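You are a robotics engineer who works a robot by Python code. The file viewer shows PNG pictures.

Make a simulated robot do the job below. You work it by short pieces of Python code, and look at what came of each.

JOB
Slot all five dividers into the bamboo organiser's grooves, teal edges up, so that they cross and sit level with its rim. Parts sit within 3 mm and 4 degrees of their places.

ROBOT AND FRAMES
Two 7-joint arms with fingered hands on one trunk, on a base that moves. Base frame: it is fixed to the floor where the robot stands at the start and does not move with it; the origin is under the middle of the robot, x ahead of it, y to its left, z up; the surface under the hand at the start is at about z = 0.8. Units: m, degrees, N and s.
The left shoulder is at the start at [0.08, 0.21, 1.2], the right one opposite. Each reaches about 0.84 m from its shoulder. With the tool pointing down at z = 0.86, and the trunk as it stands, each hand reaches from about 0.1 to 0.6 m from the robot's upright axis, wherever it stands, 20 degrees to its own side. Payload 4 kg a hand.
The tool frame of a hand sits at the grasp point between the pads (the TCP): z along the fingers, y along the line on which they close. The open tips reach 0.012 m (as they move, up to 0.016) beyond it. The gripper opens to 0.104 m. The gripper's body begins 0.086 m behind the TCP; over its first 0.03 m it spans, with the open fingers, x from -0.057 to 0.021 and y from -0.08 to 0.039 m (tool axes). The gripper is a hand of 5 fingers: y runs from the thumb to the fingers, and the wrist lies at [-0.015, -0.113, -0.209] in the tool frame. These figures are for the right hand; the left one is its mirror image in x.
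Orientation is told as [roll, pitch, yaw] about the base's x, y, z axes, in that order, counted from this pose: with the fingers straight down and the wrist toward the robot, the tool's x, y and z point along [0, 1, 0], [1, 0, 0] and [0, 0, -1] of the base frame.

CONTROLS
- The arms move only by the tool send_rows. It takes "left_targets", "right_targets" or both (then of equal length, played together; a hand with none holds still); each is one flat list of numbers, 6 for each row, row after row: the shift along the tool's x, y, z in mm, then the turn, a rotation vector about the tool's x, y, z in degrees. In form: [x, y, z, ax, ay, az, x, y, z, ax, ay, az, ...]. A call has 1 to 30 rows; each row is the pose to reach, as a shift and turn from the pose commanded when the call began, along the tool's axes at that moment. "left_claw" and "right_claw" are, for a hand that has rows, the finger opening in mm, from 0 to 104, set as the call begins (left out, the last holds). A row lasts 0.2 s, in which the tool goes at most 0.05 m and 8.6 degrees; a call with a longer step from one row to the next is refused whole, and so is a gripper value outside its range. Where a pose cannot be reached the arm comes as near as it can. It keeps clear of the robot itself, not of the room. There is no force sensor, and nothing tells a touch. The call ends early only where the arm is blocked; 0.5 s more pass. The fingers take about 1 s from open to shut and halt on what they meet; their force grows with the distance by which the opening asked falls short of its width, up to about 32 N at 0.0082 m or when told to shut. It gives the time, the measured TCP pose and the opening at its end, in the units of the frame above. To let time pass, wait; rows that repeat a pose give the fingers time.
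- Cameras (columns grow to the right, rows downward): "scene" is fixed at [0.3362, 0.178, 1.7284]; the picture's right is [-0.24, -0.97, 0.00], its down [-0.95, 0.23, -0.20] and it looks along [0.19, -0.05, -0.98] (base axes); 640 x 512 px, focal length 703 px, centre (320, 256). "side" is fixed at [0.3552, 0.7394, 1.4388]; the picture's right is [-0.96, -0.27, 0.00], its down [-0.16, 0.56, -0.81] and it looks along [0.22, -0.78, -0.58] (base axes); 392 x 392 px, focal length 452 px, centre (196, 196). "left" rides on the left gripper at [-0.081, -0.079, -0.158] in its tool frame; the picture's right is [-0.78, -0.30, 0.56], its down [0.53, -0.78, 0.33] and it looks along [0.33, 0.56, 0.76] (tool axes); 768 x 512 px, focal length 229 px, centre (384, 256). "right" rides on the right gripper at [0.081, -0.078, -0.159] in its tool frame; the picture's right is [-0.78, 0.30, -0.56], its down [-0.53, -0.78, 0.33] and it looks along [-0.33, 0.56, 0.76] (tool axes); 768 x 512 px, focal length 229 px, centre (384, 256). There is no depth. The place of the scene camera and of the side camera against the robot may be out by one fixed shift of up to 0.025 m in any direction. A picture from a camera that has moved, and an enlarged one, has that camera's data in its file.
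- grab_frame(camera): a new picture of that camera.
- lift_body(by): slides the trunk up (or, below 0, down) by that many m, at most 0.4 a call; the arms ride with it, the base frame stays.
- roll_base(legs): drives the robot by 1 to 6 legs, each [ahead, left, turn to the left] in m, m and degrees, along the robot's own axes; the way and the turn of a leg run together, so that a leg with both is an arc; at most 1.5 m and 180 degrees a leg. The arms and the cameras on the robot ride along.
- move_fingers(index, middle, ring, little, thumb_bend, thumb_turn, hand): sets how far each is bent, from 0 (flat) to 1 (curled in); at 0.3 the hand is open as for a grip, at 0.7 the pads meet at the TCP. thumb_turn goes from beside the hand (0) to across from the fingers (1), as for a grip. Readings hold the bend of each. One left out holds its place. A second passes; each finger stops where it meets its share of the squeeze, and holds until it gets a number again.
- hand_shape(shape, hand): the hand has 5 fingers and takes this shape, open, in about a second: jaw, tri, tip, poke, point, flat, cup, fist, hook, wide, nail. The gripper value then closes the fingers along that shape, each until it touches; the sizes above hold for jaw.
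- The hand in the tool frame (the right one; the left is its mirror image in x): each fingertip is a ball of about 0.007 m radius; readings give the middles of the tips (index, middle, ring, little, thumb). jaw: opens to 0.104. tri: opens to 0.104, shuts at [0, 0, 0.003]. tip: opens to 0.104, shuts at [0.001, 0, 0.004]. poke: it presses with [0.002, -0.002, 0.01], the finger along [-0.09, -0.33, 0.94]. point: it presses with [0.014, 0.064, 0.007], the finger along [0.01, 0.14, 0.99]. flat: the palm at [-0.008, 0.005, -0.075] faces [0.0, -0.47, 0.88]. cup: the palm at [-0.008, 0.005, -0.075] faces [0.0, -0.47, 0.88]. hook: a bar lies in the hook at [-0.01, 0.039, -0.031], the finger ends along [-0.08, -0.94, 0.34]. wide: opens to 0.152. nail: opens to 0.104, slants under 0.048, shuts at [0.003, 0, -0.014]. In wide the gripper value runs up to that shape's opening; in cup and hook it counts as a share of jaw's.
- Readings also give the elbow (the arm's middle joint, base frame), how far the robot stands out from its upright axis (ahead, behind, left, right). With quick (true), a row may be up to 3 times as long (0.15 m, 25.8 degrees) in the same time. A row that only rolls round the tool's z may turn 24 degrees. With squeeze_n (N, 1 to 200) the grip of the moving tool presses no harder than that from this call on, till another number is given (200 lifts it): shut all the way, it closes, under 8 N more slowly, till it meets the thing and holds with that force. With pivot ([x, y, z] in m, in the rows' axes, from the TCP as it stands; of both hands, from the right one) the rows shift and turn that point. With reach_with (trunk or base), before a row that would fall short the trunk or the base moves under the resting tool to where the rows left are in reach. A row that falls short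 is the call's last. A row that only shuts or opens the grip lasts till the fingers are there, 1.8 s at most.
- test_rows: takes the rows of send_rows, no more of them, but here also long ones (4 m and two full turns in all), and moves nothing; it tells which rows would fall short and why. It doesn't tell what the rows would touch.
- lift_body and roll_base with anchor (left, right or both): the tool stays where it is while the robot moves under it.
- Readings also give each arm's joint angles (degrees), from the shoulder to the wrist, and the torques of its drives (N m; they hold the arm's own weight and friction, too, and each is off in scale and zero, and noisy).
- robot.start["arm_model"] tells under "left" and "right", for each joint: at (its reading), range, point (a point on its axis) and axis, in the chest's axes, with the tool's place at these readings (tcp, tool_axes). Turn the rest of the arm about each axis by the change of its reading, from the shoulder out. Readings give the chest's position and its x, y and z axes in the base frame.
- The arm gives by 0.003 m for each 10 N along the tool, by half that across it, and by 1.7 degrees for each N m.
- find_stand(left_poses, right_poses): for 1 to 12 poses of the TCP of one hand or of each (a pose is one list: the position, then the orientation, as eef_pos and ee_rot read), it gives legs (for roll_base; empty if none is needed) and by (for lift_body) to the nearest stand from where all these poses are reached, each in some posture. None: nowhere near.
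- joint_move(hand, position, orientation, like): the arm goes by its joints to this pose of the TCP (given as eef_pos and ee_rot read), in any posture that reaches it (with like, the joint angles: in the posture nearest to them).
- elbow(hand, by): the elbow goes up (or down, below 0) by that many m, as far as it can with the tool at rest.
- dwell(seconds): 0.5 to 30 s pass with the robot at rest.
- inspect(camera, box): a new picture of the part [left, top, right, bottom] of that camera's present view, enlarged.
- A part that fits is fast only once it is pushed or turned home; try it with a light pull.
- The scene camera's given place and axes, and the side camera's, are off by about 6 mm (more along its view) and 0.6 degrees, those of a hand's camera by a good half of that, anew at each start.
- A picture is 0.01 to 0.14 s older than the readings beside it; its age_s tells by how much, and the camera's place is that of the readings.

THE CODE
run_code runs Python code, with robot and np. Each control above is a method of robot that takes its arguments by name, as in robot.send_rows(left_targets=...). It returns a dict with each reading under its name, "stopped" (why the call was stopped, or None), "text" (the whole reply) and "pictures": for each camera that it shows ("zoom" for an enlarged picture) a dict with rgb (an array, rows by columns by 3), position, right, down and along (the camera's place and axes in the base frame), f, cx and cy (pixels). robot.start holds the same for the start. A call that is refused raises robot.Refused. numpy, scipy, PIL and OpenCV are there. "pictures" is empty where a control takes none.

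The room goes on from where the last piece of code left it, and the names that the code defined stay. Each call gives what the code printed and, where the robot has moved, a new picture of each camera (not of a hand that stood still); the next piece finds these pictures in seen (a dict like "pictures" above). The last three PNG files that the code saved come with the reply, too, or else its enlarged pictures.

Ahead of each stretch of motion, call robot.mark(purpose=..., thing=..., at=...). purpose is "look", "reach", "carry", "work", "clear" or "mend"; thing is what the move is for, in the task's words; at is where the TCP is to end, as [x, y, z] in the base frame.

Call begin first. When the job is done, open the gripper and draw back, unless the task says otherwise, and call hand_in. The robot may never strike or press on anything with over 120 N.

Request:
begin()

```text
The code runs in /workdir/runs/start0.
time_s: 0.0
left_eef_pos: [0.362, 0.3516, 1.0426]
left_ee_rot: [-0.1, 0.1, 0.0]
left_finger_gap: 0.1037
left_shape: jaw
left_bend: [0.3, 0.3, 0.3, 0.3, 0.3, 0.97]
left_fingertips: [[-0.0063, 0.0579, 0.0031], [0.0106, 0.0593, 0.0043], [0.0272, 0.0597, 0.0001], [0.0435, 0.0566, -0.0193], [-0.0001, -0.0585, 0.0022]]
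left_joint angles: [76.1, 47.3, -36.2, 126.8, 57.2, -115.3, 7.4]
left_joint torques: [-0.09, 8.13, 1.67, 0.38, -0.01, 0.75, 0.09]
left_elbow: [0.1172, 0.418, 0.9846]
right_eef_pos: [0.4662, -0.0522, 1.0342]
right_ee_rot: [0.0, 0.1, 0.0]
right_finger_gap: 0.1038
right_shape: jaw
right_bend: [0.3, 0.3, 0.3, 0.3, 0.3, 0.97]
right_fingertips: [[0.0051, 0.0591, 0.0025], [-0.0111, 0.0591, 0.0038], [-0.0284, 0.0588, 0.0004], [-0.0431, 0.057, -0.0189], [-0.0005, -0.0592, 0.0025]]
right_joint angles: [-40.0, 44.0, 14.9, 110.8, -28.4, -115.2, 4.7]
right_joint torques: [-0.04, 10.14, -0.76, 2.83, -0.05, 0.87, -0.01]
right_elbow: [0.2288, -0.0805, 0.9707]
trunk travel left (down, up): [-0.575, 0.265]
robot x, y, heading: [0.0016, -0.0013, 0.3]
stands out: [0.542, 0.27, 0.491, 0.299]
chest position: [0.0022, 0.0017, 1.2005]
chest axes: [[1.0, 0.0, -0.002], [0.0, 1.0, -0.0013], [0.002, 0.0013, 1.0]]
at 0 s; pictures: scene, right, left, side
```

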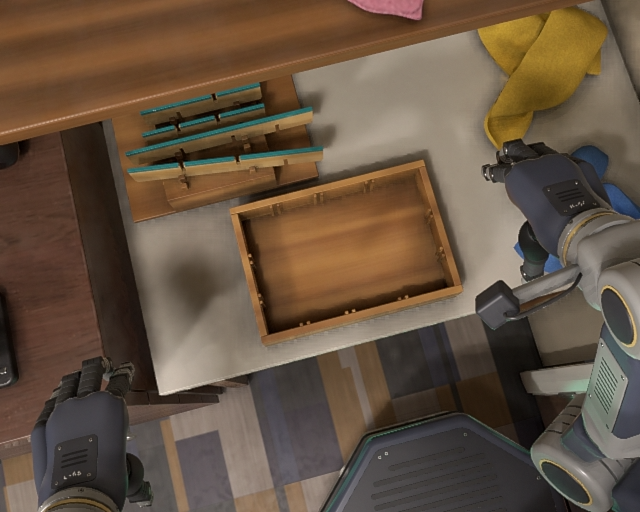

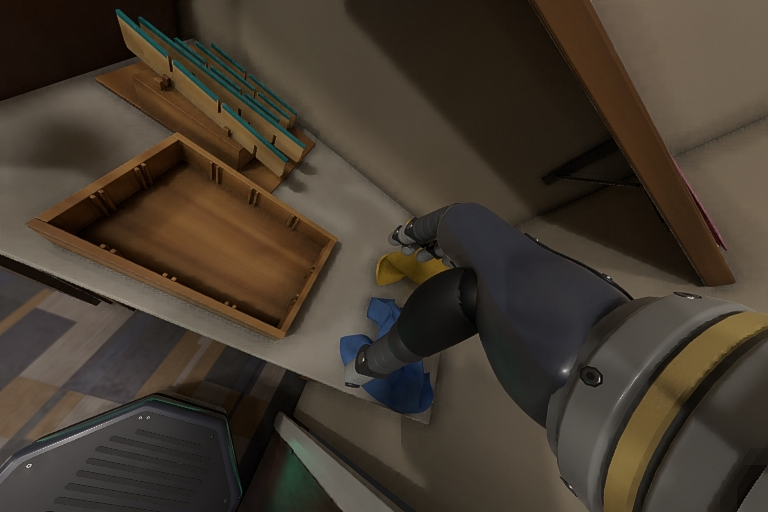

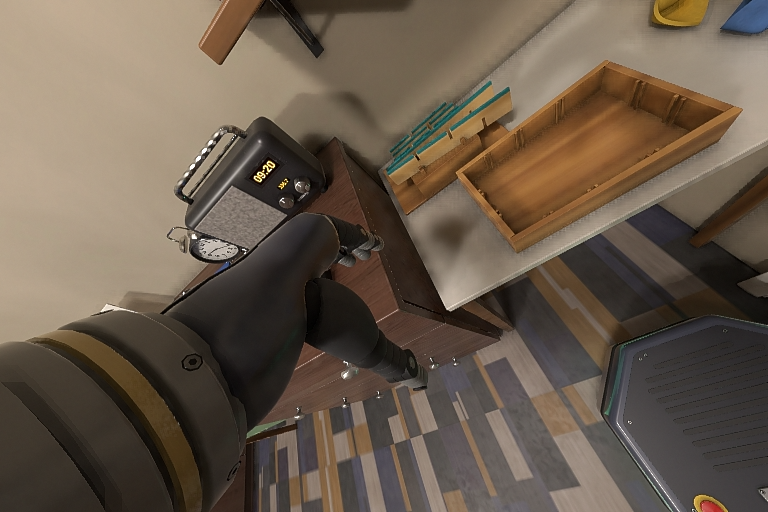

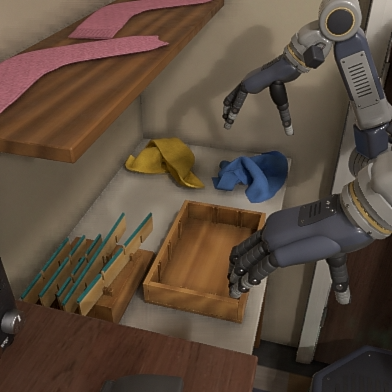

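```python
import json, pickle
from PIL import Image
print(robot.start.keys())
for k,v in robot.start['pictures'].items():
    print(k,{a:(b if a!='rgb' else b.shape) for a,b in v.items()})
print(robot.start['arm_model'])
Z={}
def zoom(cam,box,name):
    r=robot.inspect(camera=cam,box=box)
    p=r['pictures']['zoom']; Z[name]=p
    Image.fromarray(p['rgb']).save(name+'.png')
    print(name,{a:(b if a!='rgb' else b.shape) for a,b in p.items()})
    return p
zoom('scene',[110,60,340,240],'s_rack')
zoom('scene',[220,145,480,355],'s_box')
zoom('side',[10,195,170,335],'d_rack')
```

```text
dict_keys(['stopped', 'text', 'time_s', 'left_eef_pos', 'left_ee_rot', 'left_finger_gap', 'left_shape', 'left_bend', 'left_fingertips', 'left_joint angles', 'left_joint torques', 'left_elbow', 'right_eef_pos', 'right_ee_rot', 'right_finger_gap', 'right_shape', 'right_bend', 'right_fingertips', 'right_joint angles', 'right_joint torques', 'right_elbow', 'trunk travel left (down, up)', 'robot x, y, heading', 'stands out', 'chest position', 'chest axes', 'pictures', 'arm_model'])
scene {'position': array([0.3362, 0.178 , 1.7284]), 'right': array([-0.2386, -0.9711,  0.    ]), 'down': array([-0.9525,  0.234 , -0.1951]), 'along': array([ 0.1894, -0.0465, -0.9808]), 'f': 703.4, 'cx': 320.0, 'cy': 256.0, 'age_s': 0.135, 'rgb': (512, 640, 3)}
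right {'position': array([0.387 , 0.0287, 1.1936]), 'right': array([ 0.2962, -0.7758,  0.5571]), 'down': array([-0.7771, -0.5349, -0.3318]), 'along': array([ 0.5554, -0.3346, -0.7613]), 'f': 229.0, 'cx': 384.0, 'cy': 256.0, 'age_s': 0.134, 'rgb': (512, 768, 3)}
left {'position': array([0.2829, 0.2715, 1.202 ]), 'right': array([-0.2974, -0.7771, -0.5547]), 'down': array([-0.777 ,  0.5346, -0.3324]), 'along': array([ 0.5549,  0.3322, -0.7628]), 'f': 229.0, 'cx': 384.0, 'cy': 256.0, 'age_s': 0.11, 'rgb': (512, 768, 3)}
side {'position': array([0.3552, 0.7394, 1.4388]), 'right': array([-0.9635, -0.2676,  0.    ]), 'down': array([-0.1558,  0.5609, -0.8131]), 'along': array([ 0.2176, -0.7835, -0.5821]), 'f': 451.9, 'cx': 196.0, 'cy': 196.0, 'age_s': 0.111, 'rgb': (392, 392, 3)}
{'left': {'at': [76.06, 47.35, -36.18, 126.79, 57.24, -115.29, 7.38], 'range': [[-107.0, 107.0], [-66.0, 124.0], [-147.0, 147.0], [2.0, 147.0], [-164.0, 164.0], [-115.0, 115.0], [-172.0, 172.0]], 'point': [[0.0775, 0.2084, 0.0705], [0.0776, 0.2084, 0.0005], [0.0937, 0.2728, -0.0603], [0.1171, 0.4151, -0.2143], [0.1497, 0.3877, -0.1259], [0.2428, 0.3638, 0.054], [0.2851, 0.3639, -0.0018]], 'axis': [[-0.002, -0.0013, 1.0], [0.9705, -0.2409, 0.0016], [-0.1785, -0.7147, 0.6763], [0.6879, -0.5821, -0.4336], [-0.4565, 0.1174, -0.882], [-0.1022, -0.9916, -0.0791], [-0.6041, -0.0013, 0.7969]], 'slides': [False, False, False, False, False, False, False], 'tcp': [0.3568, 0.3491, -0.1549], 'tool_axes': [[-0.0001, 1.0, 0.0016], [1.0, 0.0001, 0.0028], [0.0028, 0.0016, -1.0]]}, 'right': {'at': [-39.96, 44.04, 14.92, 110.78, -28.44, -115.18, 4.72], 'range': [[-107.0, 107.0], [-66.0, 124.0], [-147.0, 147.0], [2.0, 147.0], [-164.0, 164.0], [-115.0, 115.0], [-172.0, 172.0]], 'point': [[0.0775, -0.2116, 0.07], [0.0776, -0.2116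, 0.0], [0.1257, -0.1713, -0.0646], [0.224, -0.0823, -0.2287], [0.2534, -0.0854, -0.1352], [0.3476, -0.0705, 0.0452], [0.3898, -0.0704, -0.0106]], 'axis': [[0.002, 0.0013, -1.0], [0.6422, -0.7665, 0.0003], [0.5342, 0.4473, -0.7173], [0.479, -0.8593, -0.1791], [0.4617, 0.0731, 0.884], [0.0656, -0.9967, 0.0481], [0.6041, 0.0013, -0.7969]], 'slides': [False, False, False, False, False, False, False], 'tcp': [0.4616, -0.0552, -0.1637], 'tool_axes': [[-0.0001, 1.0, 0.0016], [1.0, 0.0001, 0.0028], [0.0028, 0.0016, -1.0]]}}
s_rack {'position': array([0.3362, 0.178 , 1.7284]), 'right': array([-0.2386, -0.9711,  0.    ]), 'down': array([-0.9525,  0.234 , -0.1951]), 'along': array([ 0.1894, -0.0465, -0.9808]), 'f': 1957.2, 'cx': 584.3, 'cy': 551.0, 'age_s': 0.135, 'rgb': (512, 640, 3)}
s_box {'position': array([0.3362, 0.178 , 1.7284]), 'right': array([-0.2386, -0.9711,  0.    ]), 'down': array([-0.9525,  0.234 , -0.1951]), 'along': array([ 0.1894, -0.0465, -0.9808]), 'f': 1714.8, 'cx': 246.9, 'cy': 270.6, 'age_s': 0.135, 'rgb': (512, 640, 3)}
d_rack {'position': array([0.3552, 0.7394, 1.4388]), 'right': array([-0.9635, -0.2676,  0.    ]), 'down': array([-0.1558,  0.5609, -0.8131]), 'along': array([ 0.2176, -0.7835, -0.5821]), 'f': 1107.2, 'cx': 455.7, 'cy': 26.9, 'age_s': 0.111, 'rgb': (392, 392, 3)}
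at 0 s; pictures: s_rack.png, s_box.png, d_rack.png
```

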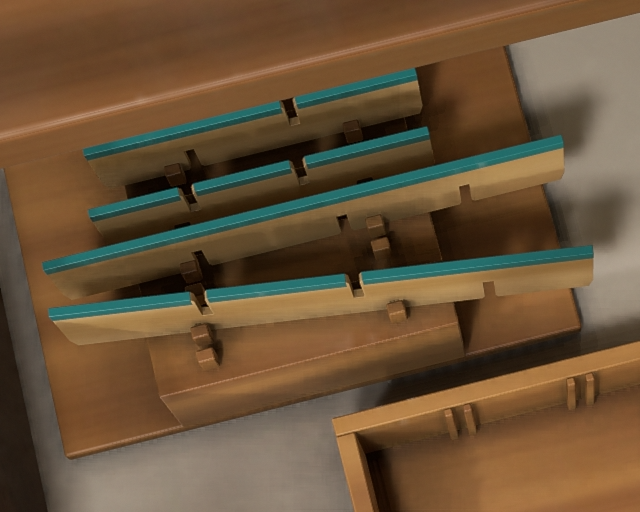

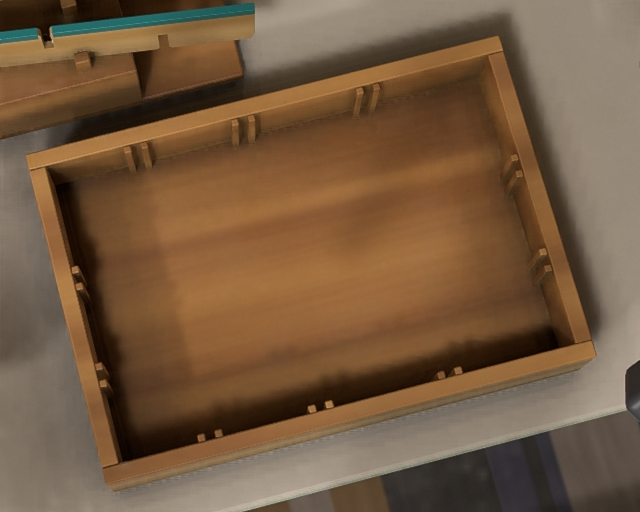

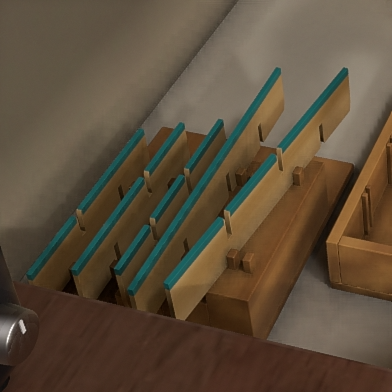

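```python
zoom('right',[90,0,330,200],'r_rack')
zoom('left',[370,70,530,200],'l_rack')
zoom('side',[15,205,100,320],'d_rack2')
```

```text
r_rack {'position': array([0.387 , 0.0287, 1.1936]), 'right': array([ 0.2962, -0.7758,  0.5571]), 'down': array([-0.7771, -0.5349, -0.3318]), 'along': array([ 0.5554, -0.3346, -0.7613]), 'f': 586.3, 'cx': 829.4, 'cy': 655.4, 'age_s': 0.134, 'rgb': (512, 768, 3)}
l_rack {'position': array([0.2829, 0.2715, 1.202 ]), 'right': array([-0.2974, -0.7771, -0.5547]), 'down': array([-0.777 ,  0.5346, -0.3324]), 'along': array([ 0.5549,  0.3322, -0.7628]), 'f': 902.0, 'cx': 124.1, 'cy': 732.6, 'age_s': 0.11, 'rgb': (512, 768, 3)}
d_rack2 {'position': array([0.3552, 0.7394, 1.4388]), 'right': array([-0.9635, -0.2676,  0.    ]), 'down': array([-0.1558,  0.5609, -0.8131]), 'along': array([ 0.2176, -0.7835, -0.5821]), 'f': 1540.4, 'cx': 668.1, 'cy': -30.7, 'age_s': 0.111, 'rgb': (392, 392, 3)}
at 0 s; pictures: r_rack.png, l_rack.png, d_rack2.png
```

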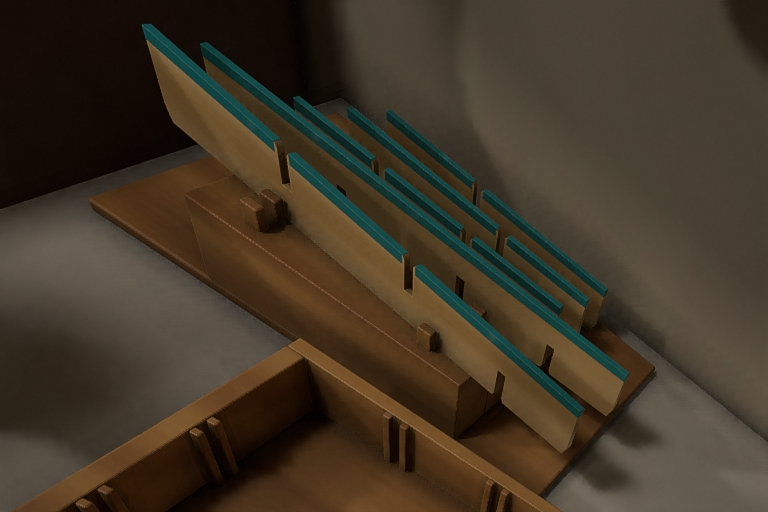

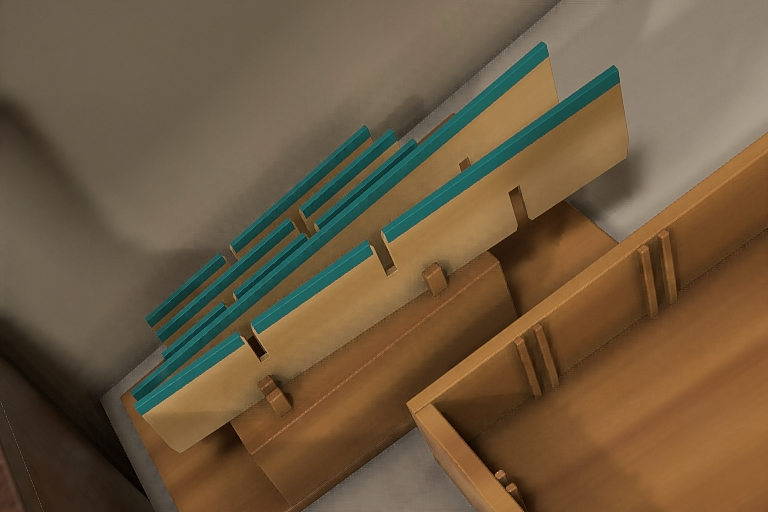

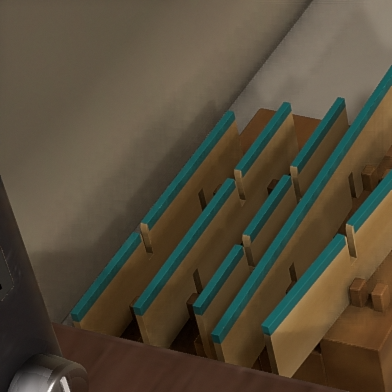

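```python
import cv2, time
from scipy.spatial.transform import Rotation as Rot
from scipy.optimize import least_squares
def Rcam(p): return np.array([p['right'],p['down'],p['along']],float)
def proj(p,X):
    X=np.atleast_2d(X); c=(X-p['position'])@Rcam(p).T
    return np.c_[p['cx']+p['f']*c[:,0]/c[:,2], p['cy']+p['f']*c[:,1]/c[:,2]]
def ray(p,uv):
    d=np.array([(uv[0]-p['cx'])/p['f'],(uv[1]-p['cy'])/p['f'],1.0])@Rcam(p)
    return d/np.linalg.norm(d)
def onz(p,uv,z):
    d=ray(p,uv); o=np.array(p['position']); return o+d*(z-o[2])/d[2]
def tri(obs):
    A=np.zeros((3,3));b=np.zeros(3)
    for p,uv in obs:
        d=ray(p,uv);M=np.eye(3)-np.outer(d,d);A+=M;b+=M@p['position']
    X=np.linalg.solve(A,b)
    return X,[float(np.linalg.norm(np.cross(X-p['position'],ray(p,uv)))) for p,uv in obs]
BASE={'scene':(640,512,703.4,320,256),'side':(392,392,451.9,196,196),'left':(768,512,229.0,384,256),'right':(768,512,229.0,384,256)}
def mosaic(cam,box,name,s=6):
    W,H,f,cx,cy=BASE[cam]
    l,t,r,b=box
    tw,th=W/s,H/s
    nx=int(np.ceil((r-l)/(tw-2)));ny=int(np.ceil((b-t)/(th-2)))
    out=np.zeros((int((b-t)*s),int((r-l)*s),3),np.uint8)
    F=f*s;CX=(cx-l)*s;CY=(cy-t)*s
    for i in range(nx):
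        for j in range(ny):
            x0=min(max(l+i*(tw-2)-1,0),W-tw);y0=min(max(t+j*(th-2)-1,0),H-th)
            p=robot.inspect(camera=cam,box=[x0,y0,x0+tw,y0+th])['pictures']['zoom']
            k=F/p['f']
            # continuous coords: pixel centre = index+0.5
            M=np.array([[k,0,CX-k*p['cx']+0.5*k-0.5],[0,k,CY-k*p['cy']+0.5*k-0.5]])
            w=cv2.warpAffine(p['rgb'],M,(out.shape[1],out.shape[0]),flags=cv2.INTER_LINEAR)
            m=cv2.warpAffine(np.ones(p['rgb'].shape[:2],np.float32),M,(out.shape[1],out.shape[0]),flags=cv2.INTER_LINEAR)>0.999
            out[m]=w[m]
    q={k:np.array(p[k],float) for k in ['position','right','down','along']}
    q.update(f=F,cx=CX,cy=CY,rgb=out,cam=cam)
    Z[name]=q
    Image.fromarray(out).save(name+'.png')
    return q
t0=time.time()
mosaic('scene',[220,150,470,350],'S0box')
mosaic('scene',[110,70,335,230],'S0rack')
mosaic('right',[15,120,350,350],'R0box',s=4.5)
print(time.time()-t0)
```

```text
26.569942474365234
at 0 s; pictures: S0box.png, S0rack.png, R0box.png
```

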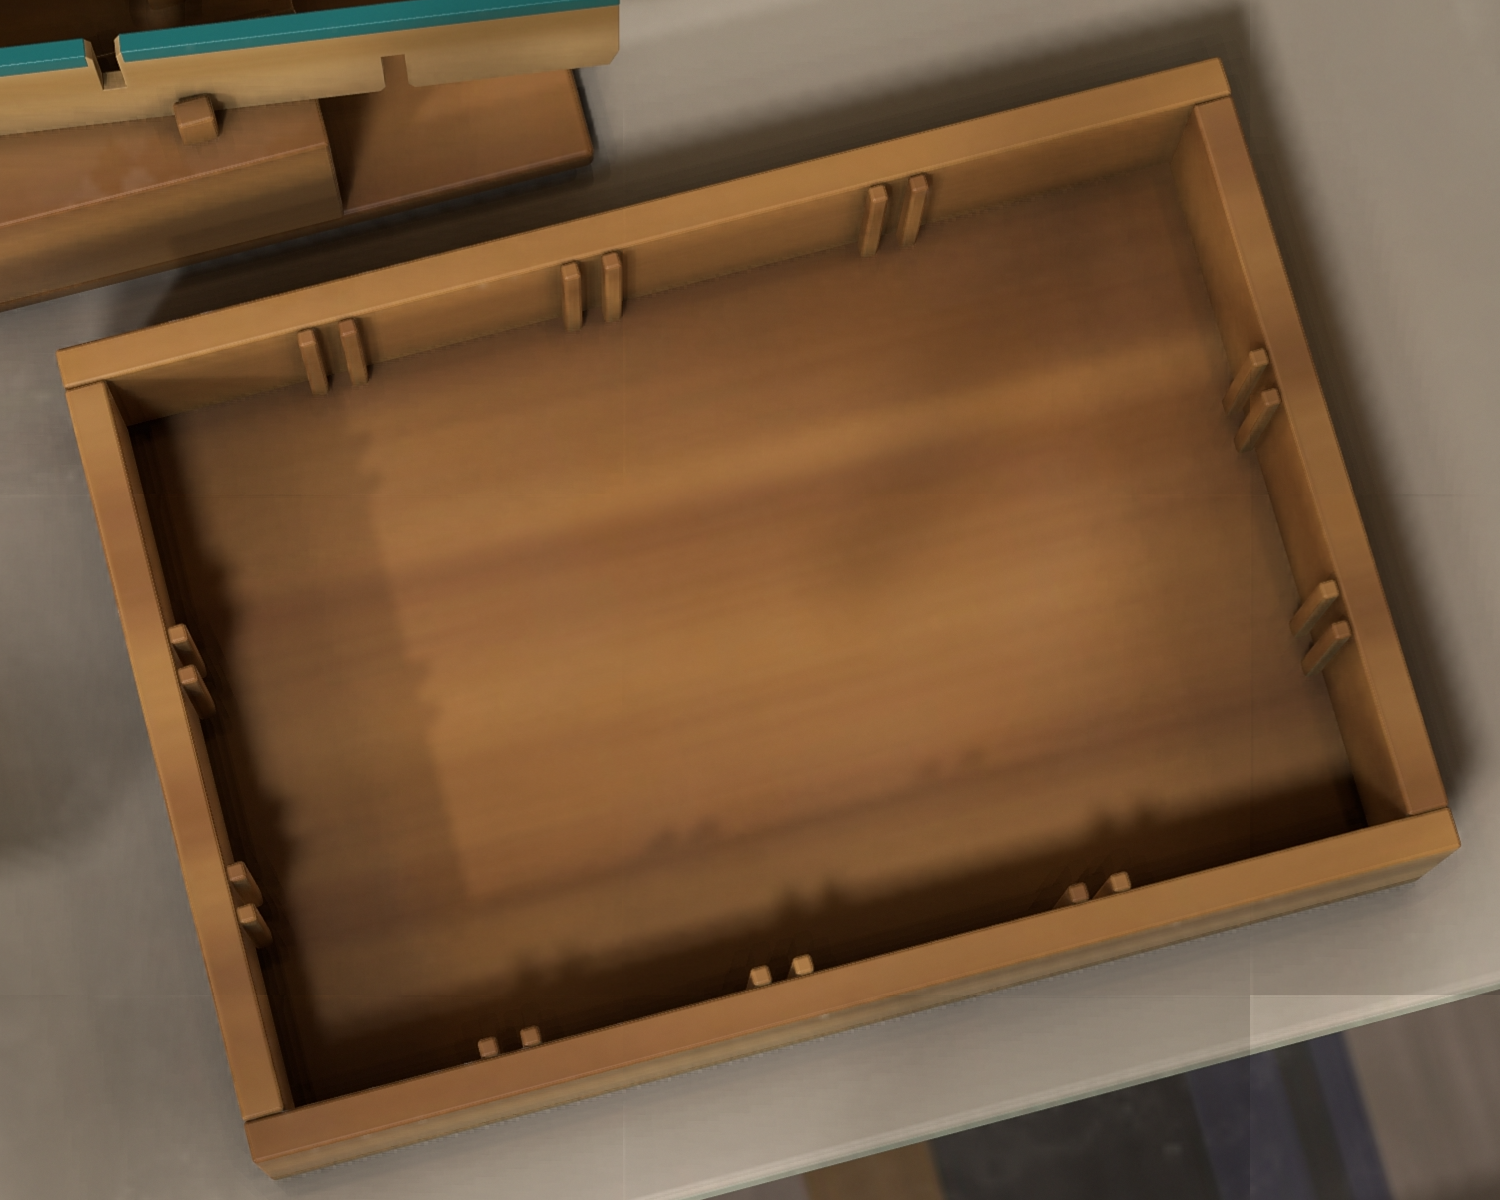

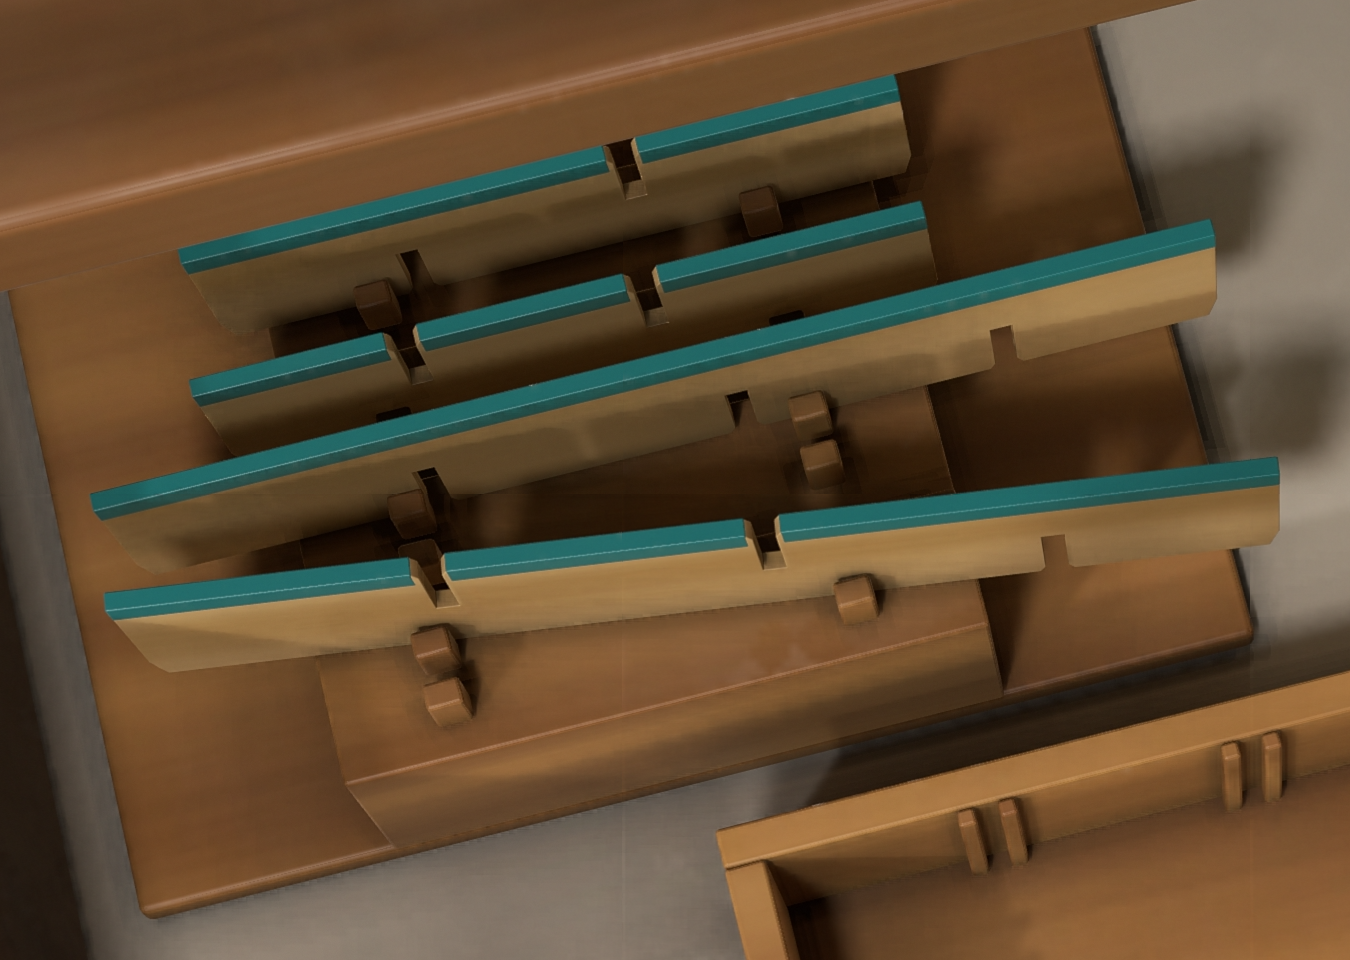

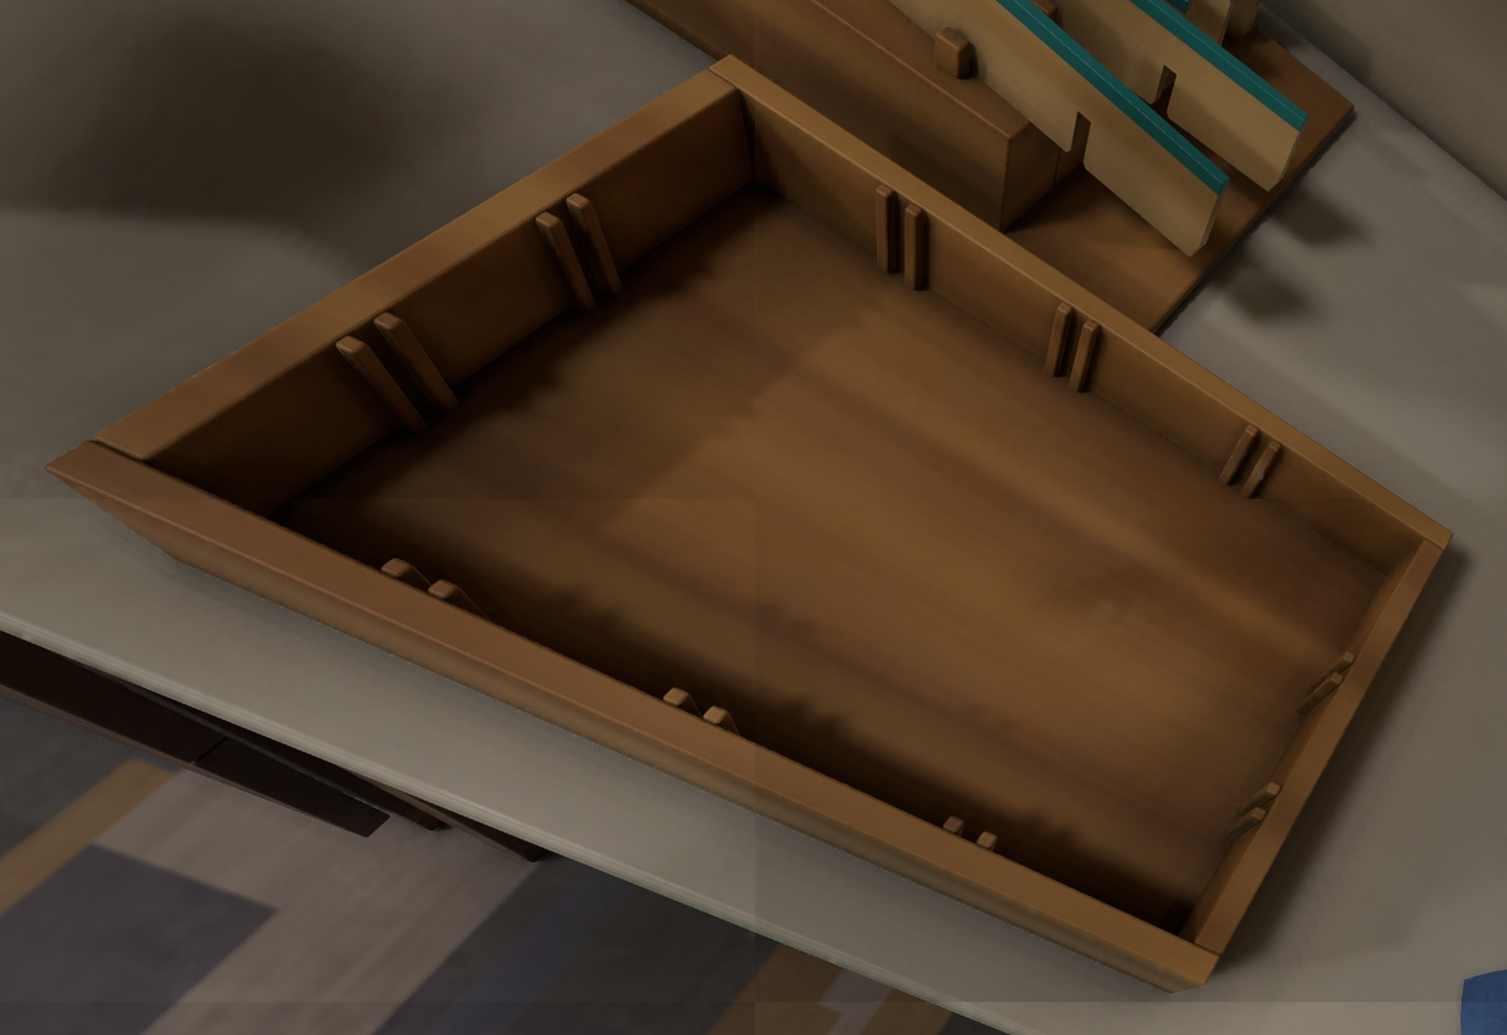

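```python
mosaic('left',[445,50,755,262],'L0box',s=4.5)
mosaic('left',[375,70,525,220],'L0rack')
mosaic('right',[90,0,325,200],'R0rack')
```

```text
at 0 s; pictures: L0box.png, L0rack.png, R0rack.png
```

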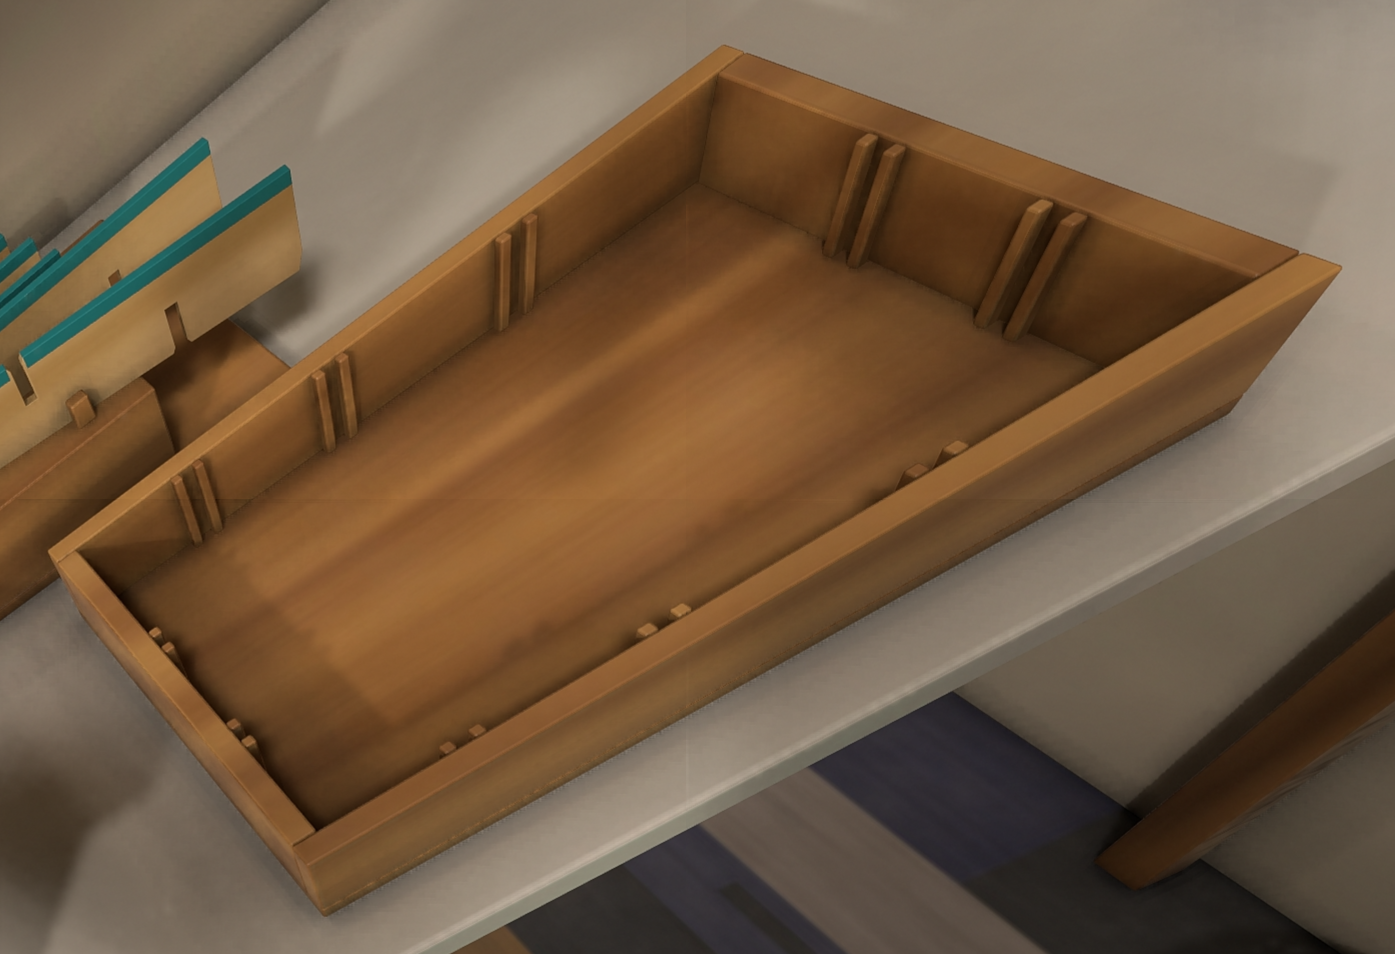

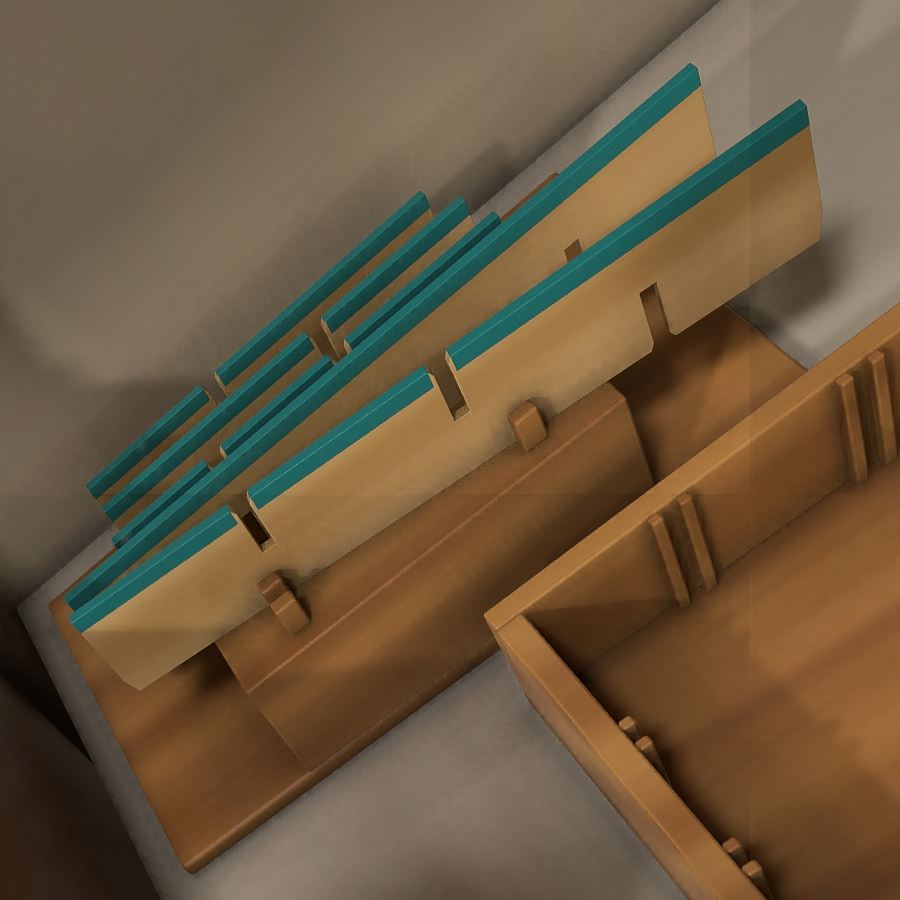

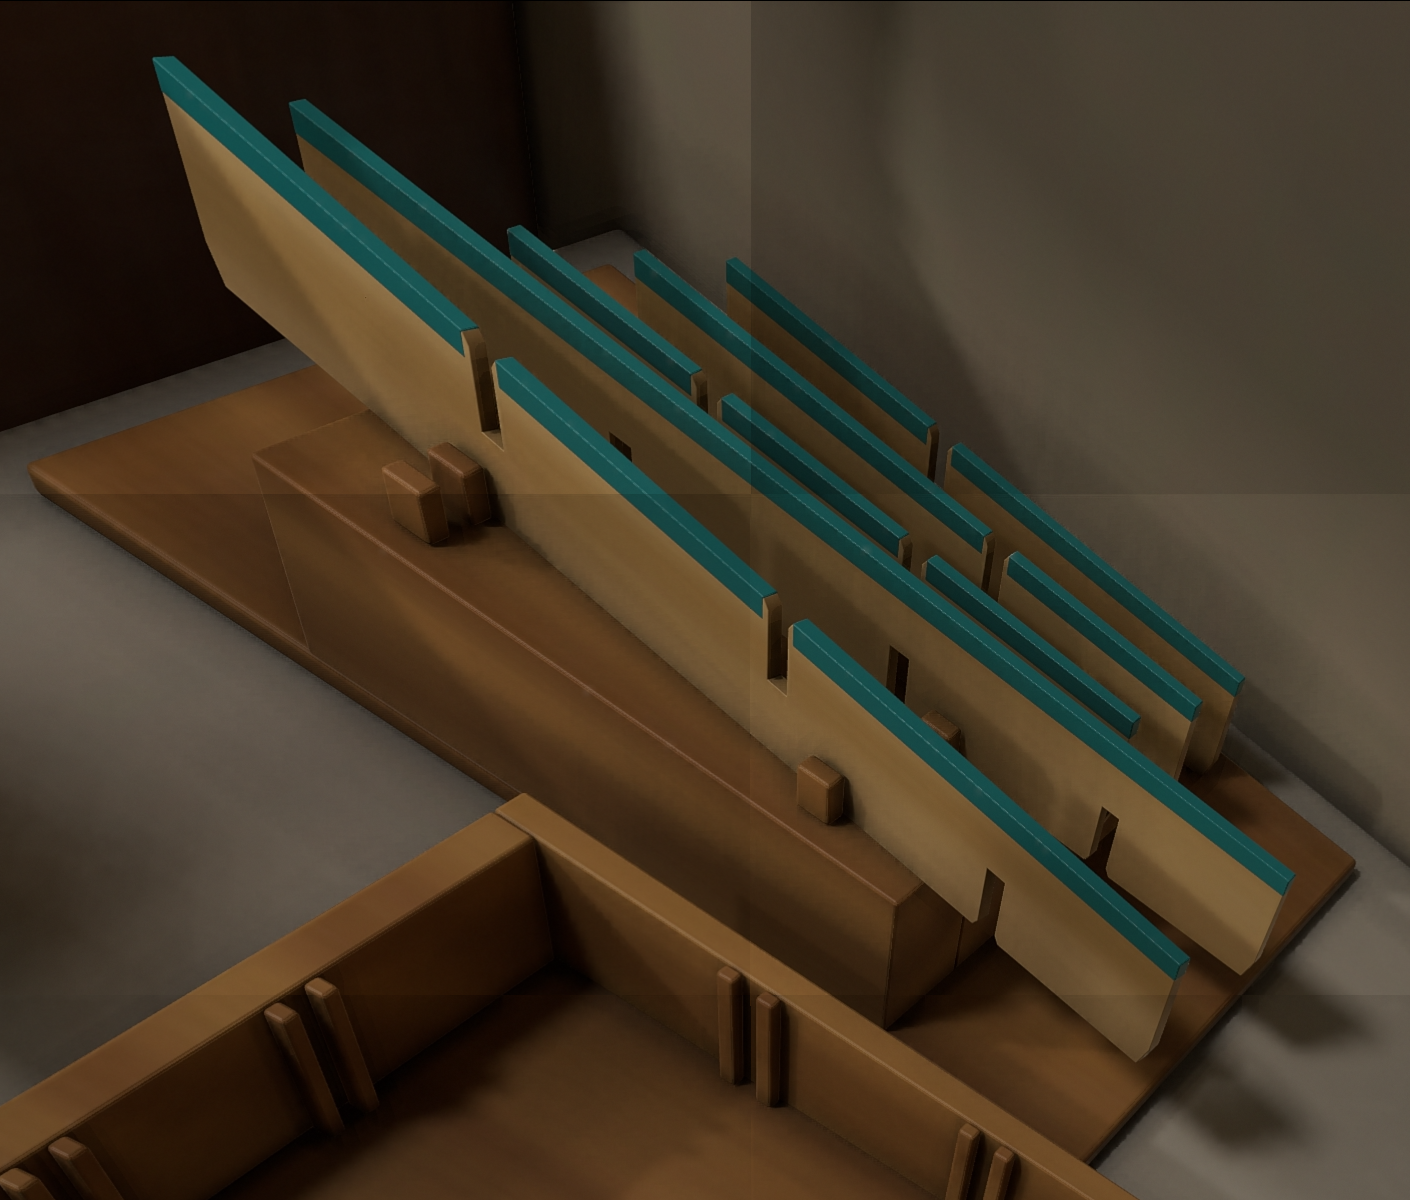

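```python
mosaic('side',[10,190,280,335],'D0all',s=5.5)
mosaic('side',[0,0,240,180],'D0shelf',s=3)
```

```text
at 0 s; pictures: D0all.png, D0shelf.png
```

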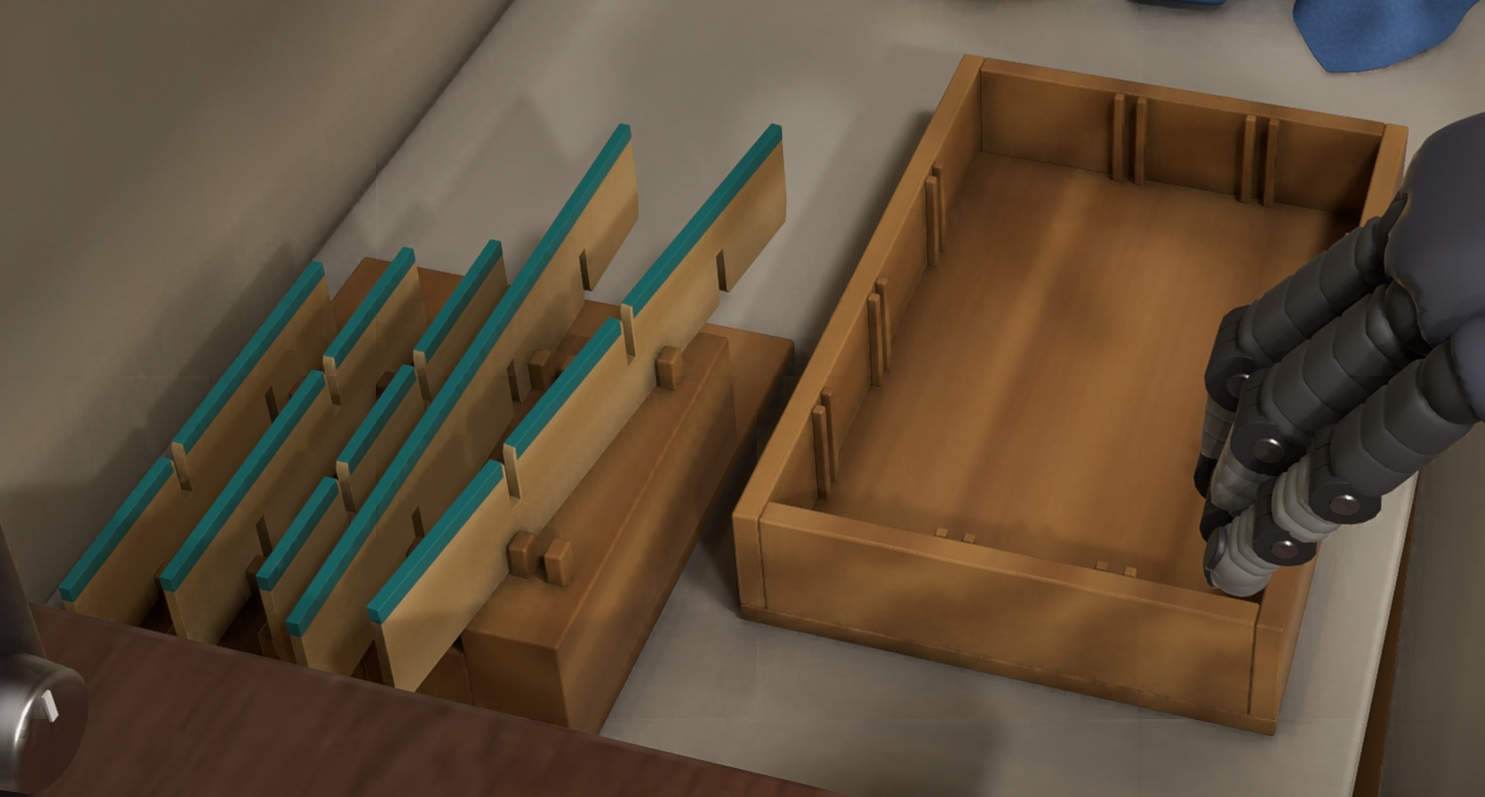

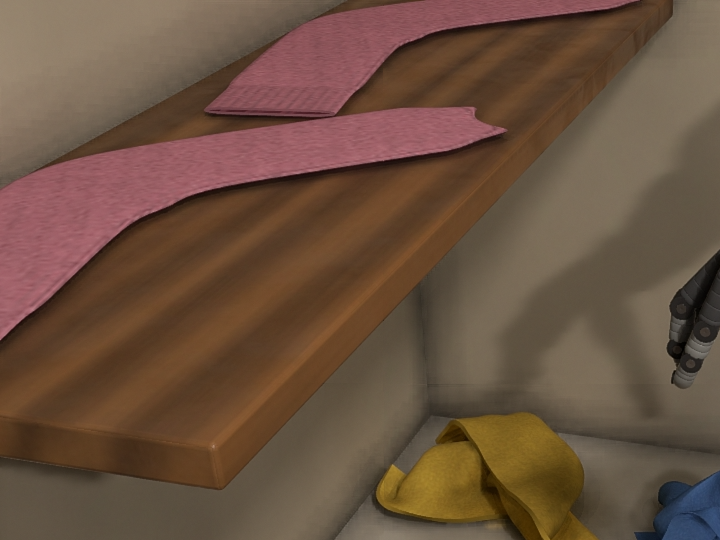

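```python
O={}
def add(name,**kw): O.setdefault(name,{}).update(kw)
add('FL',S0box=(56,350),R0box=(730,54),L0box=(47,551),D0all=(733,513))
add('FR',S0box=(1220,57),R0box=(1454,534),L0box=(723,43),D0all=(965,54))
add('NR',S0box=(1461,845),L0box=(1342,266),D0all=(1408,127))
add('NL',S0box=(252,1160),R0box=(44,467))
def addl(pre,**kw):
    for k,v in kw.items():
        for i,uv in enumerate(v): add(pre+str(i),**{k:uv})
addl('f',S0box=[(308,335),(348,325),(570,268),(611,258),(877,191),(919,180)],R0box=[(884,190),(914,209),(1066,308),(1093,326),(1252,430),(1275,448)],L0box=[(178,480),(198,464),(319,374),(342,357),(503,236),(530,218)],D0all=[(819,408),(827,391),(874,295),(881,281),(932,178),(938,166)])
addl('n',S0box=[(487,1047),(530,1036),(760,975),(803,964),(1077,892),(1120,881)],R0box=[(396,567),(444,588),(677,695),(716,714),(954,823),(987,839)],L0box=[(447,747),(476,730),(646,629),(680,609),(916,471),(956,447)])
addl('l',S0box=[(178,632),(188,674),(237,870),(248,913)],R0box=[(577,200),(546,219),(387,320),(348,344)],L0box=[(155,632),(168,648),(234,724),(249,742)],D0all=[(942,532),(969,538),(1102,565),(1130,571)])
addl('r',S0box=[(1258,356),(1270,397),(1328,587),(1341,628)],R0box=[(1348,657),(1337,677),(1272,788),(1259,812)],L0box=[(868,138),(895,149),(1040,204),(1076,217)],D0all=[(1119,96),(1142,99),(1251,117),(1274,121)])
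# divider top ends (middle of thickness)
add('L1l',S0rack=(105,601),R0rack=(163,57),L0rack=(72,621),D0all=(374,610))
add('L1r',S0rack=(1279,465),R0rack=(1184,962),L0rack=(804,101),D0all=(776,125))
add('L2l',S0rack=(92,501),R0rack=(297,101),L0rack=(67,598),D0all=(293,624))
add('L2r',S0rack=(1212,227),R0rack=(1290,877),L0rack=(694,65),D0all=(625,125))
add('S1l',S0rack=(191,387),R0rack=(514,228),L0rack=(113,540),D0all=(263,578))
add('S1r',S0rack=(922,208),R0rack=(1135,719),L0rack=(498,213),D0all=(496,241))
add('S2l',S0rack=(180,256),R0rack=(640,251),L0rack=(104,508),D0all=(167,579))
add('S2r',S0rack=(895,81),R0rack=(1197,704),L0rack=(464,198),D0all=(408,248))
add('S3l',R0rack=(732,259),L0rack=(88,486),D0all=(66,590))
add('S3r',R0rack=(1241,682),L0rack=(424,192),D0all=(318,262))
add('pegR0',S0rack=(853,589),R0rack=(816,769),L0rack=(521,408),D0all=(669,350))
add('pegL0',S0rack=(443,691),R0rack=(408,478),L0rack=(281,602),D0all=(558,544))
add('pegL1',S0rack=(431,639),R0rack=(455,458),L0rack=(270,580),D0all=(524,537))
add('blkL',S0rack=(347,783),R0rack=(254,456),L0rack=(250,692),D0all=(558,648))
add('blkR',S0rack=(987,622),R0rack=(894,903),L0rack=(624,397),D0all=(729,338))
names=list(O)
for n in names:
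    X,e=tri([(Z[k],uv) for k,uv in O[n].items()])
    print(n,X.round(4),(np.array(e)*1000).round(1))
```

```text
FL [0.5954 0.2306 0.86  ] [5.2 8.4 3.3 5.4]
FR [ 0.5957 -0.0232  0.862 ] [0.7 7.1 0.2 6.5]
NR [ 0.4189 -0.0248  0.859 ] [1.8 5.4 5. ]
NL [0.4222 0.2319 0.8567] [7.2 7.2]
f0 [0.585  0.1787 0.8601] [4.  8.4 2.7 5.6]
f1 [0.5853 0.17   0.8599] [4.  8.4 2.6 5.7]
f2 [0.5851 0.1215 0.8609] [3.2 8.2 1.7 5.8]
f3 [0.5855 0.1125 0.8601] [3.2 8.2 1.7 6. ]
f4 [0.585  0.0548 0.8618] [1.9 7.7 0.6 6.3]
f5 [0.5855 0.0454 0.8601] [1.7 7.2 0.7 6.2]
n0 [0.4323 0.1778 0.8633] [7.2 7.  0.9]
n1 [0.4325 0.1689 0.8629] [7.2 7.1 0.7]
n2 [0.4331 0.1207 0.8624] [6.7 6.7 0.1]
n3 [0.433  0.1117 0.8625] [6.5 6.5 0. ]
n4 [0.4338 0.0534 0.8611] [6.1 6.3 0.4]
n5 [0.4337 0.0444 0.8613] [6.  6.1 0.5]
l0 [0.5302 0.2198 0.8595] [5.  8.7 3.6 6.2]
l1 [0.5212 0.2199 0.8592] [5.1 8.8 3.6 6. ]
l2 [0.4788 0.2197 0.8591] [5.3 8.9 3.9 6.3]
l3 [0.4698 0.2198 0.859 ] [5.4 8.8 3.9 6.2]
r0 [ 0.5308 -0.013   0.8613] [1.6 7.4 0.7 6.6]
r1 [ 0.5219 -0.013   0.8615] [2.  7.9 0.8 6.7]
r2 [ 0.4798 -0.0135  0.8607] [2.4 7.6 1.7 7.1]
r3 [ 0.471  -0.014   0.8602] [2.7 8.1 1.6 7.2]
L1l [0.6575 0.3351 0.9098] [7.3 8.8 5.3 4.9]
L1r [0.6251 0.1009 0.9125] [2.7 7.4 1.6 5.3]
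L2l [0.6843 0.3358 0.8971] [7.5 8.5 5.8 5. ]
L2r [0.683  0.1002 0.8999] [3.1 7.  2.3 5. ]
S1l [0.7088 0.3134 0.8847] [7.2 8.2 5.2 4.9]
S1r [0.708  0.1565 0.8863] [4.4 7.3 3.5 4.9]
S2l [0.7443 0.3118 0.8721] [7.5 8.4 5.3 4.9]
S2r [0.7436 0.1551 0.8734] [4.7 6.9 3.7 4.4]
S3l [0.7837 0.3116 0.8572] [6.8 2.7 6.4]
S3r [0.7815 0.155  0.859 ] [5.9 1.9 5.2]
pegR0 [0.6309 0.19   0.8844] [4.4 7.3 3.  4.9]
pegL0 [0.6314 0.2769 0.8826] [6.  7.9 3.7 4.5]
pegL1 [0.6429 0.2766 0.8827] [6.3 8.3 4.4 5. ]
blkL [0.6221 0.302  0.8684] [6.8 8.9 5.  5.4]
blkR [0.6215 0.1649 0.8708] [3.7 7.9 2.5 6. ]
at 0 s; pictures: none, as the robot has not moved
```

```python
CAMS=['scene','side','left','right']
def corr(p,c):
    # c: 6 params in the camera frame: shift (m), rotvec (rad)
    R=Rcam(p); q=dict(p)
    q['position']=np.array(p['position'])+c[:3]@R
    R2=Rot.from_rotvec(c[3:]).as_matrix().T@R
    q['right'],q['down'],q['along']=R2
    return q
for k in Z:
    if 'cam' in Z[k]:
        R=Rcam(Z[k]);U,_,Vt=np.linalg.svd(R);R=U@Vt;Z[k]['right'],Z[k]['down'],Z[k]['along']=R
X0=np.array([tri([(Z[k],uv) for k,uv in O[n].items()])[0] for n in names])
ribs=[i for i,n in enumerate(names) if len(n)==2 and n[0] in 'fnlr' and n[1].isdigit()]
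def res(x,ret=False):
    C={c:x[6*i:6*i+6] for i,c in enumerate(CAMS)}; sh=x[24:27]; zr=x[27]; X=x[28:].reshape(-1,3)
    P={k:corr(Z[k],C[Z[k]['cam']]) for k in Z if 'cam' in Z[k]}
    r=[]
    for i,n in enumerate(names):
        for k,uv in O[n].items(): r+=list((proj(P[k],X[i])[0]-uv)/1.5)
    nr=len(r)
    for c in CAMS:
        if c in('scene','side'):
            d=C[c][:3]-Rcam(Z['S0box'] if c=='scene' else Z['D0all'])@sh
            r+=list(d/np.array([.004,.004,.007]))+list(C[c][3:]/np.radians(.4))
        else: r+=list(C[c][:3]/.0025)+list(C[c][3:]/np.radians(.25))
    r+=list(sh/.012)
    r+=list((X[ribs,2]-zr)/.0003)
    if ret: return C,X,np.array(r[:nr])*1.5
    return np.array(r)
s=least_squares(res,np.r_[np.zeros(27),.86,X0.ravel()],loss='soft_l1')
C0,XB,rr=res(s.x,True)
print('rms',rr.std(),np.abs(rr).max(),'shift',s.x[24:27])
for c in CAMS: print(c,(C0[c][:3]*1000).round(1),np.degrees(C0[c][3:]).round(2))
PT=dict(zip(names,XB))
for n in names: print(n,(PT[n]*1000).round(1))
```

```text
rms 0.7352940516900927 3.442163435498742 shift [ 0.01007105 -0.0010181  -0.00123178]
scene [-1.7 -9.9  7.4] [0.15 0.14 0.67]
side [-9.6 -2.2  2.9] [-0.03 -0.27  0.03]
left [-4.2 -0.7 -1.5] [-0.15 -0.2   0.04]
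right [-0.9  2.7  2.1] [ 0.01  0.21 -0.13]
FL [606.5 229.9 852.9]
FR [607.7 -28.8 852.4]
NR [429.7 -29.5 851.9]
NL [428.8 229.7 851.8]
f0 [596.2 177.2 852.5]
f1 [596.4 168.4 852.4]
f2 [596.7 119.  852.5]
f3 [596.7 110.  852.3]
f4 [596.9  50.9 852.5]
f5 [596.9  41.6 852.2]
n0 [439.5 177.2 852.5]
n1 [439.6 168.1 852.4]
n2 [439.9 118.8 852.4]
n3 [439.8 109.7 852.5]
n4 [440.   50.6 852.4]
n5 [440.   41.3 852.4]
l0 [540.3 219.  852.5]
l1 [531.1 219.1 852.5]
l2 [488.  218.8 852.5]
l3 [478.8 218.9 852.5]
r0 [541.2 -18.1 852.5]
r1 [532.1 -18.1 852.5]
r2 [489.  -18.2 852.6]
r3 [479.9 -18.5 852.5]
L1l [668.8 335.8 904.9]
L1r [637.2  98.1 905.3]
L2l [695.9 336.6 891.9]
L2r [696.2  97.3 892.3]
S1l [721.1 313.8 878.8]
S1r [721.3 154.8 879.1]
S2l [757.1 312.1 866. ]
S2r [757.4 153.2 866. ]
S3l [794.2 314.5 852.7]
S3r [794.4 155.3 852.6]
pegR0 [642.8 188.8 877.3]
pegL0 [642.9 277.  876.1]
pegL1 [654.5 276.6 876.5]
blkL [633.3 302.3 862.2]
blkR [633.4 163.2 863.2]
at 0 s; pictures: none, as the robot has not moved
```

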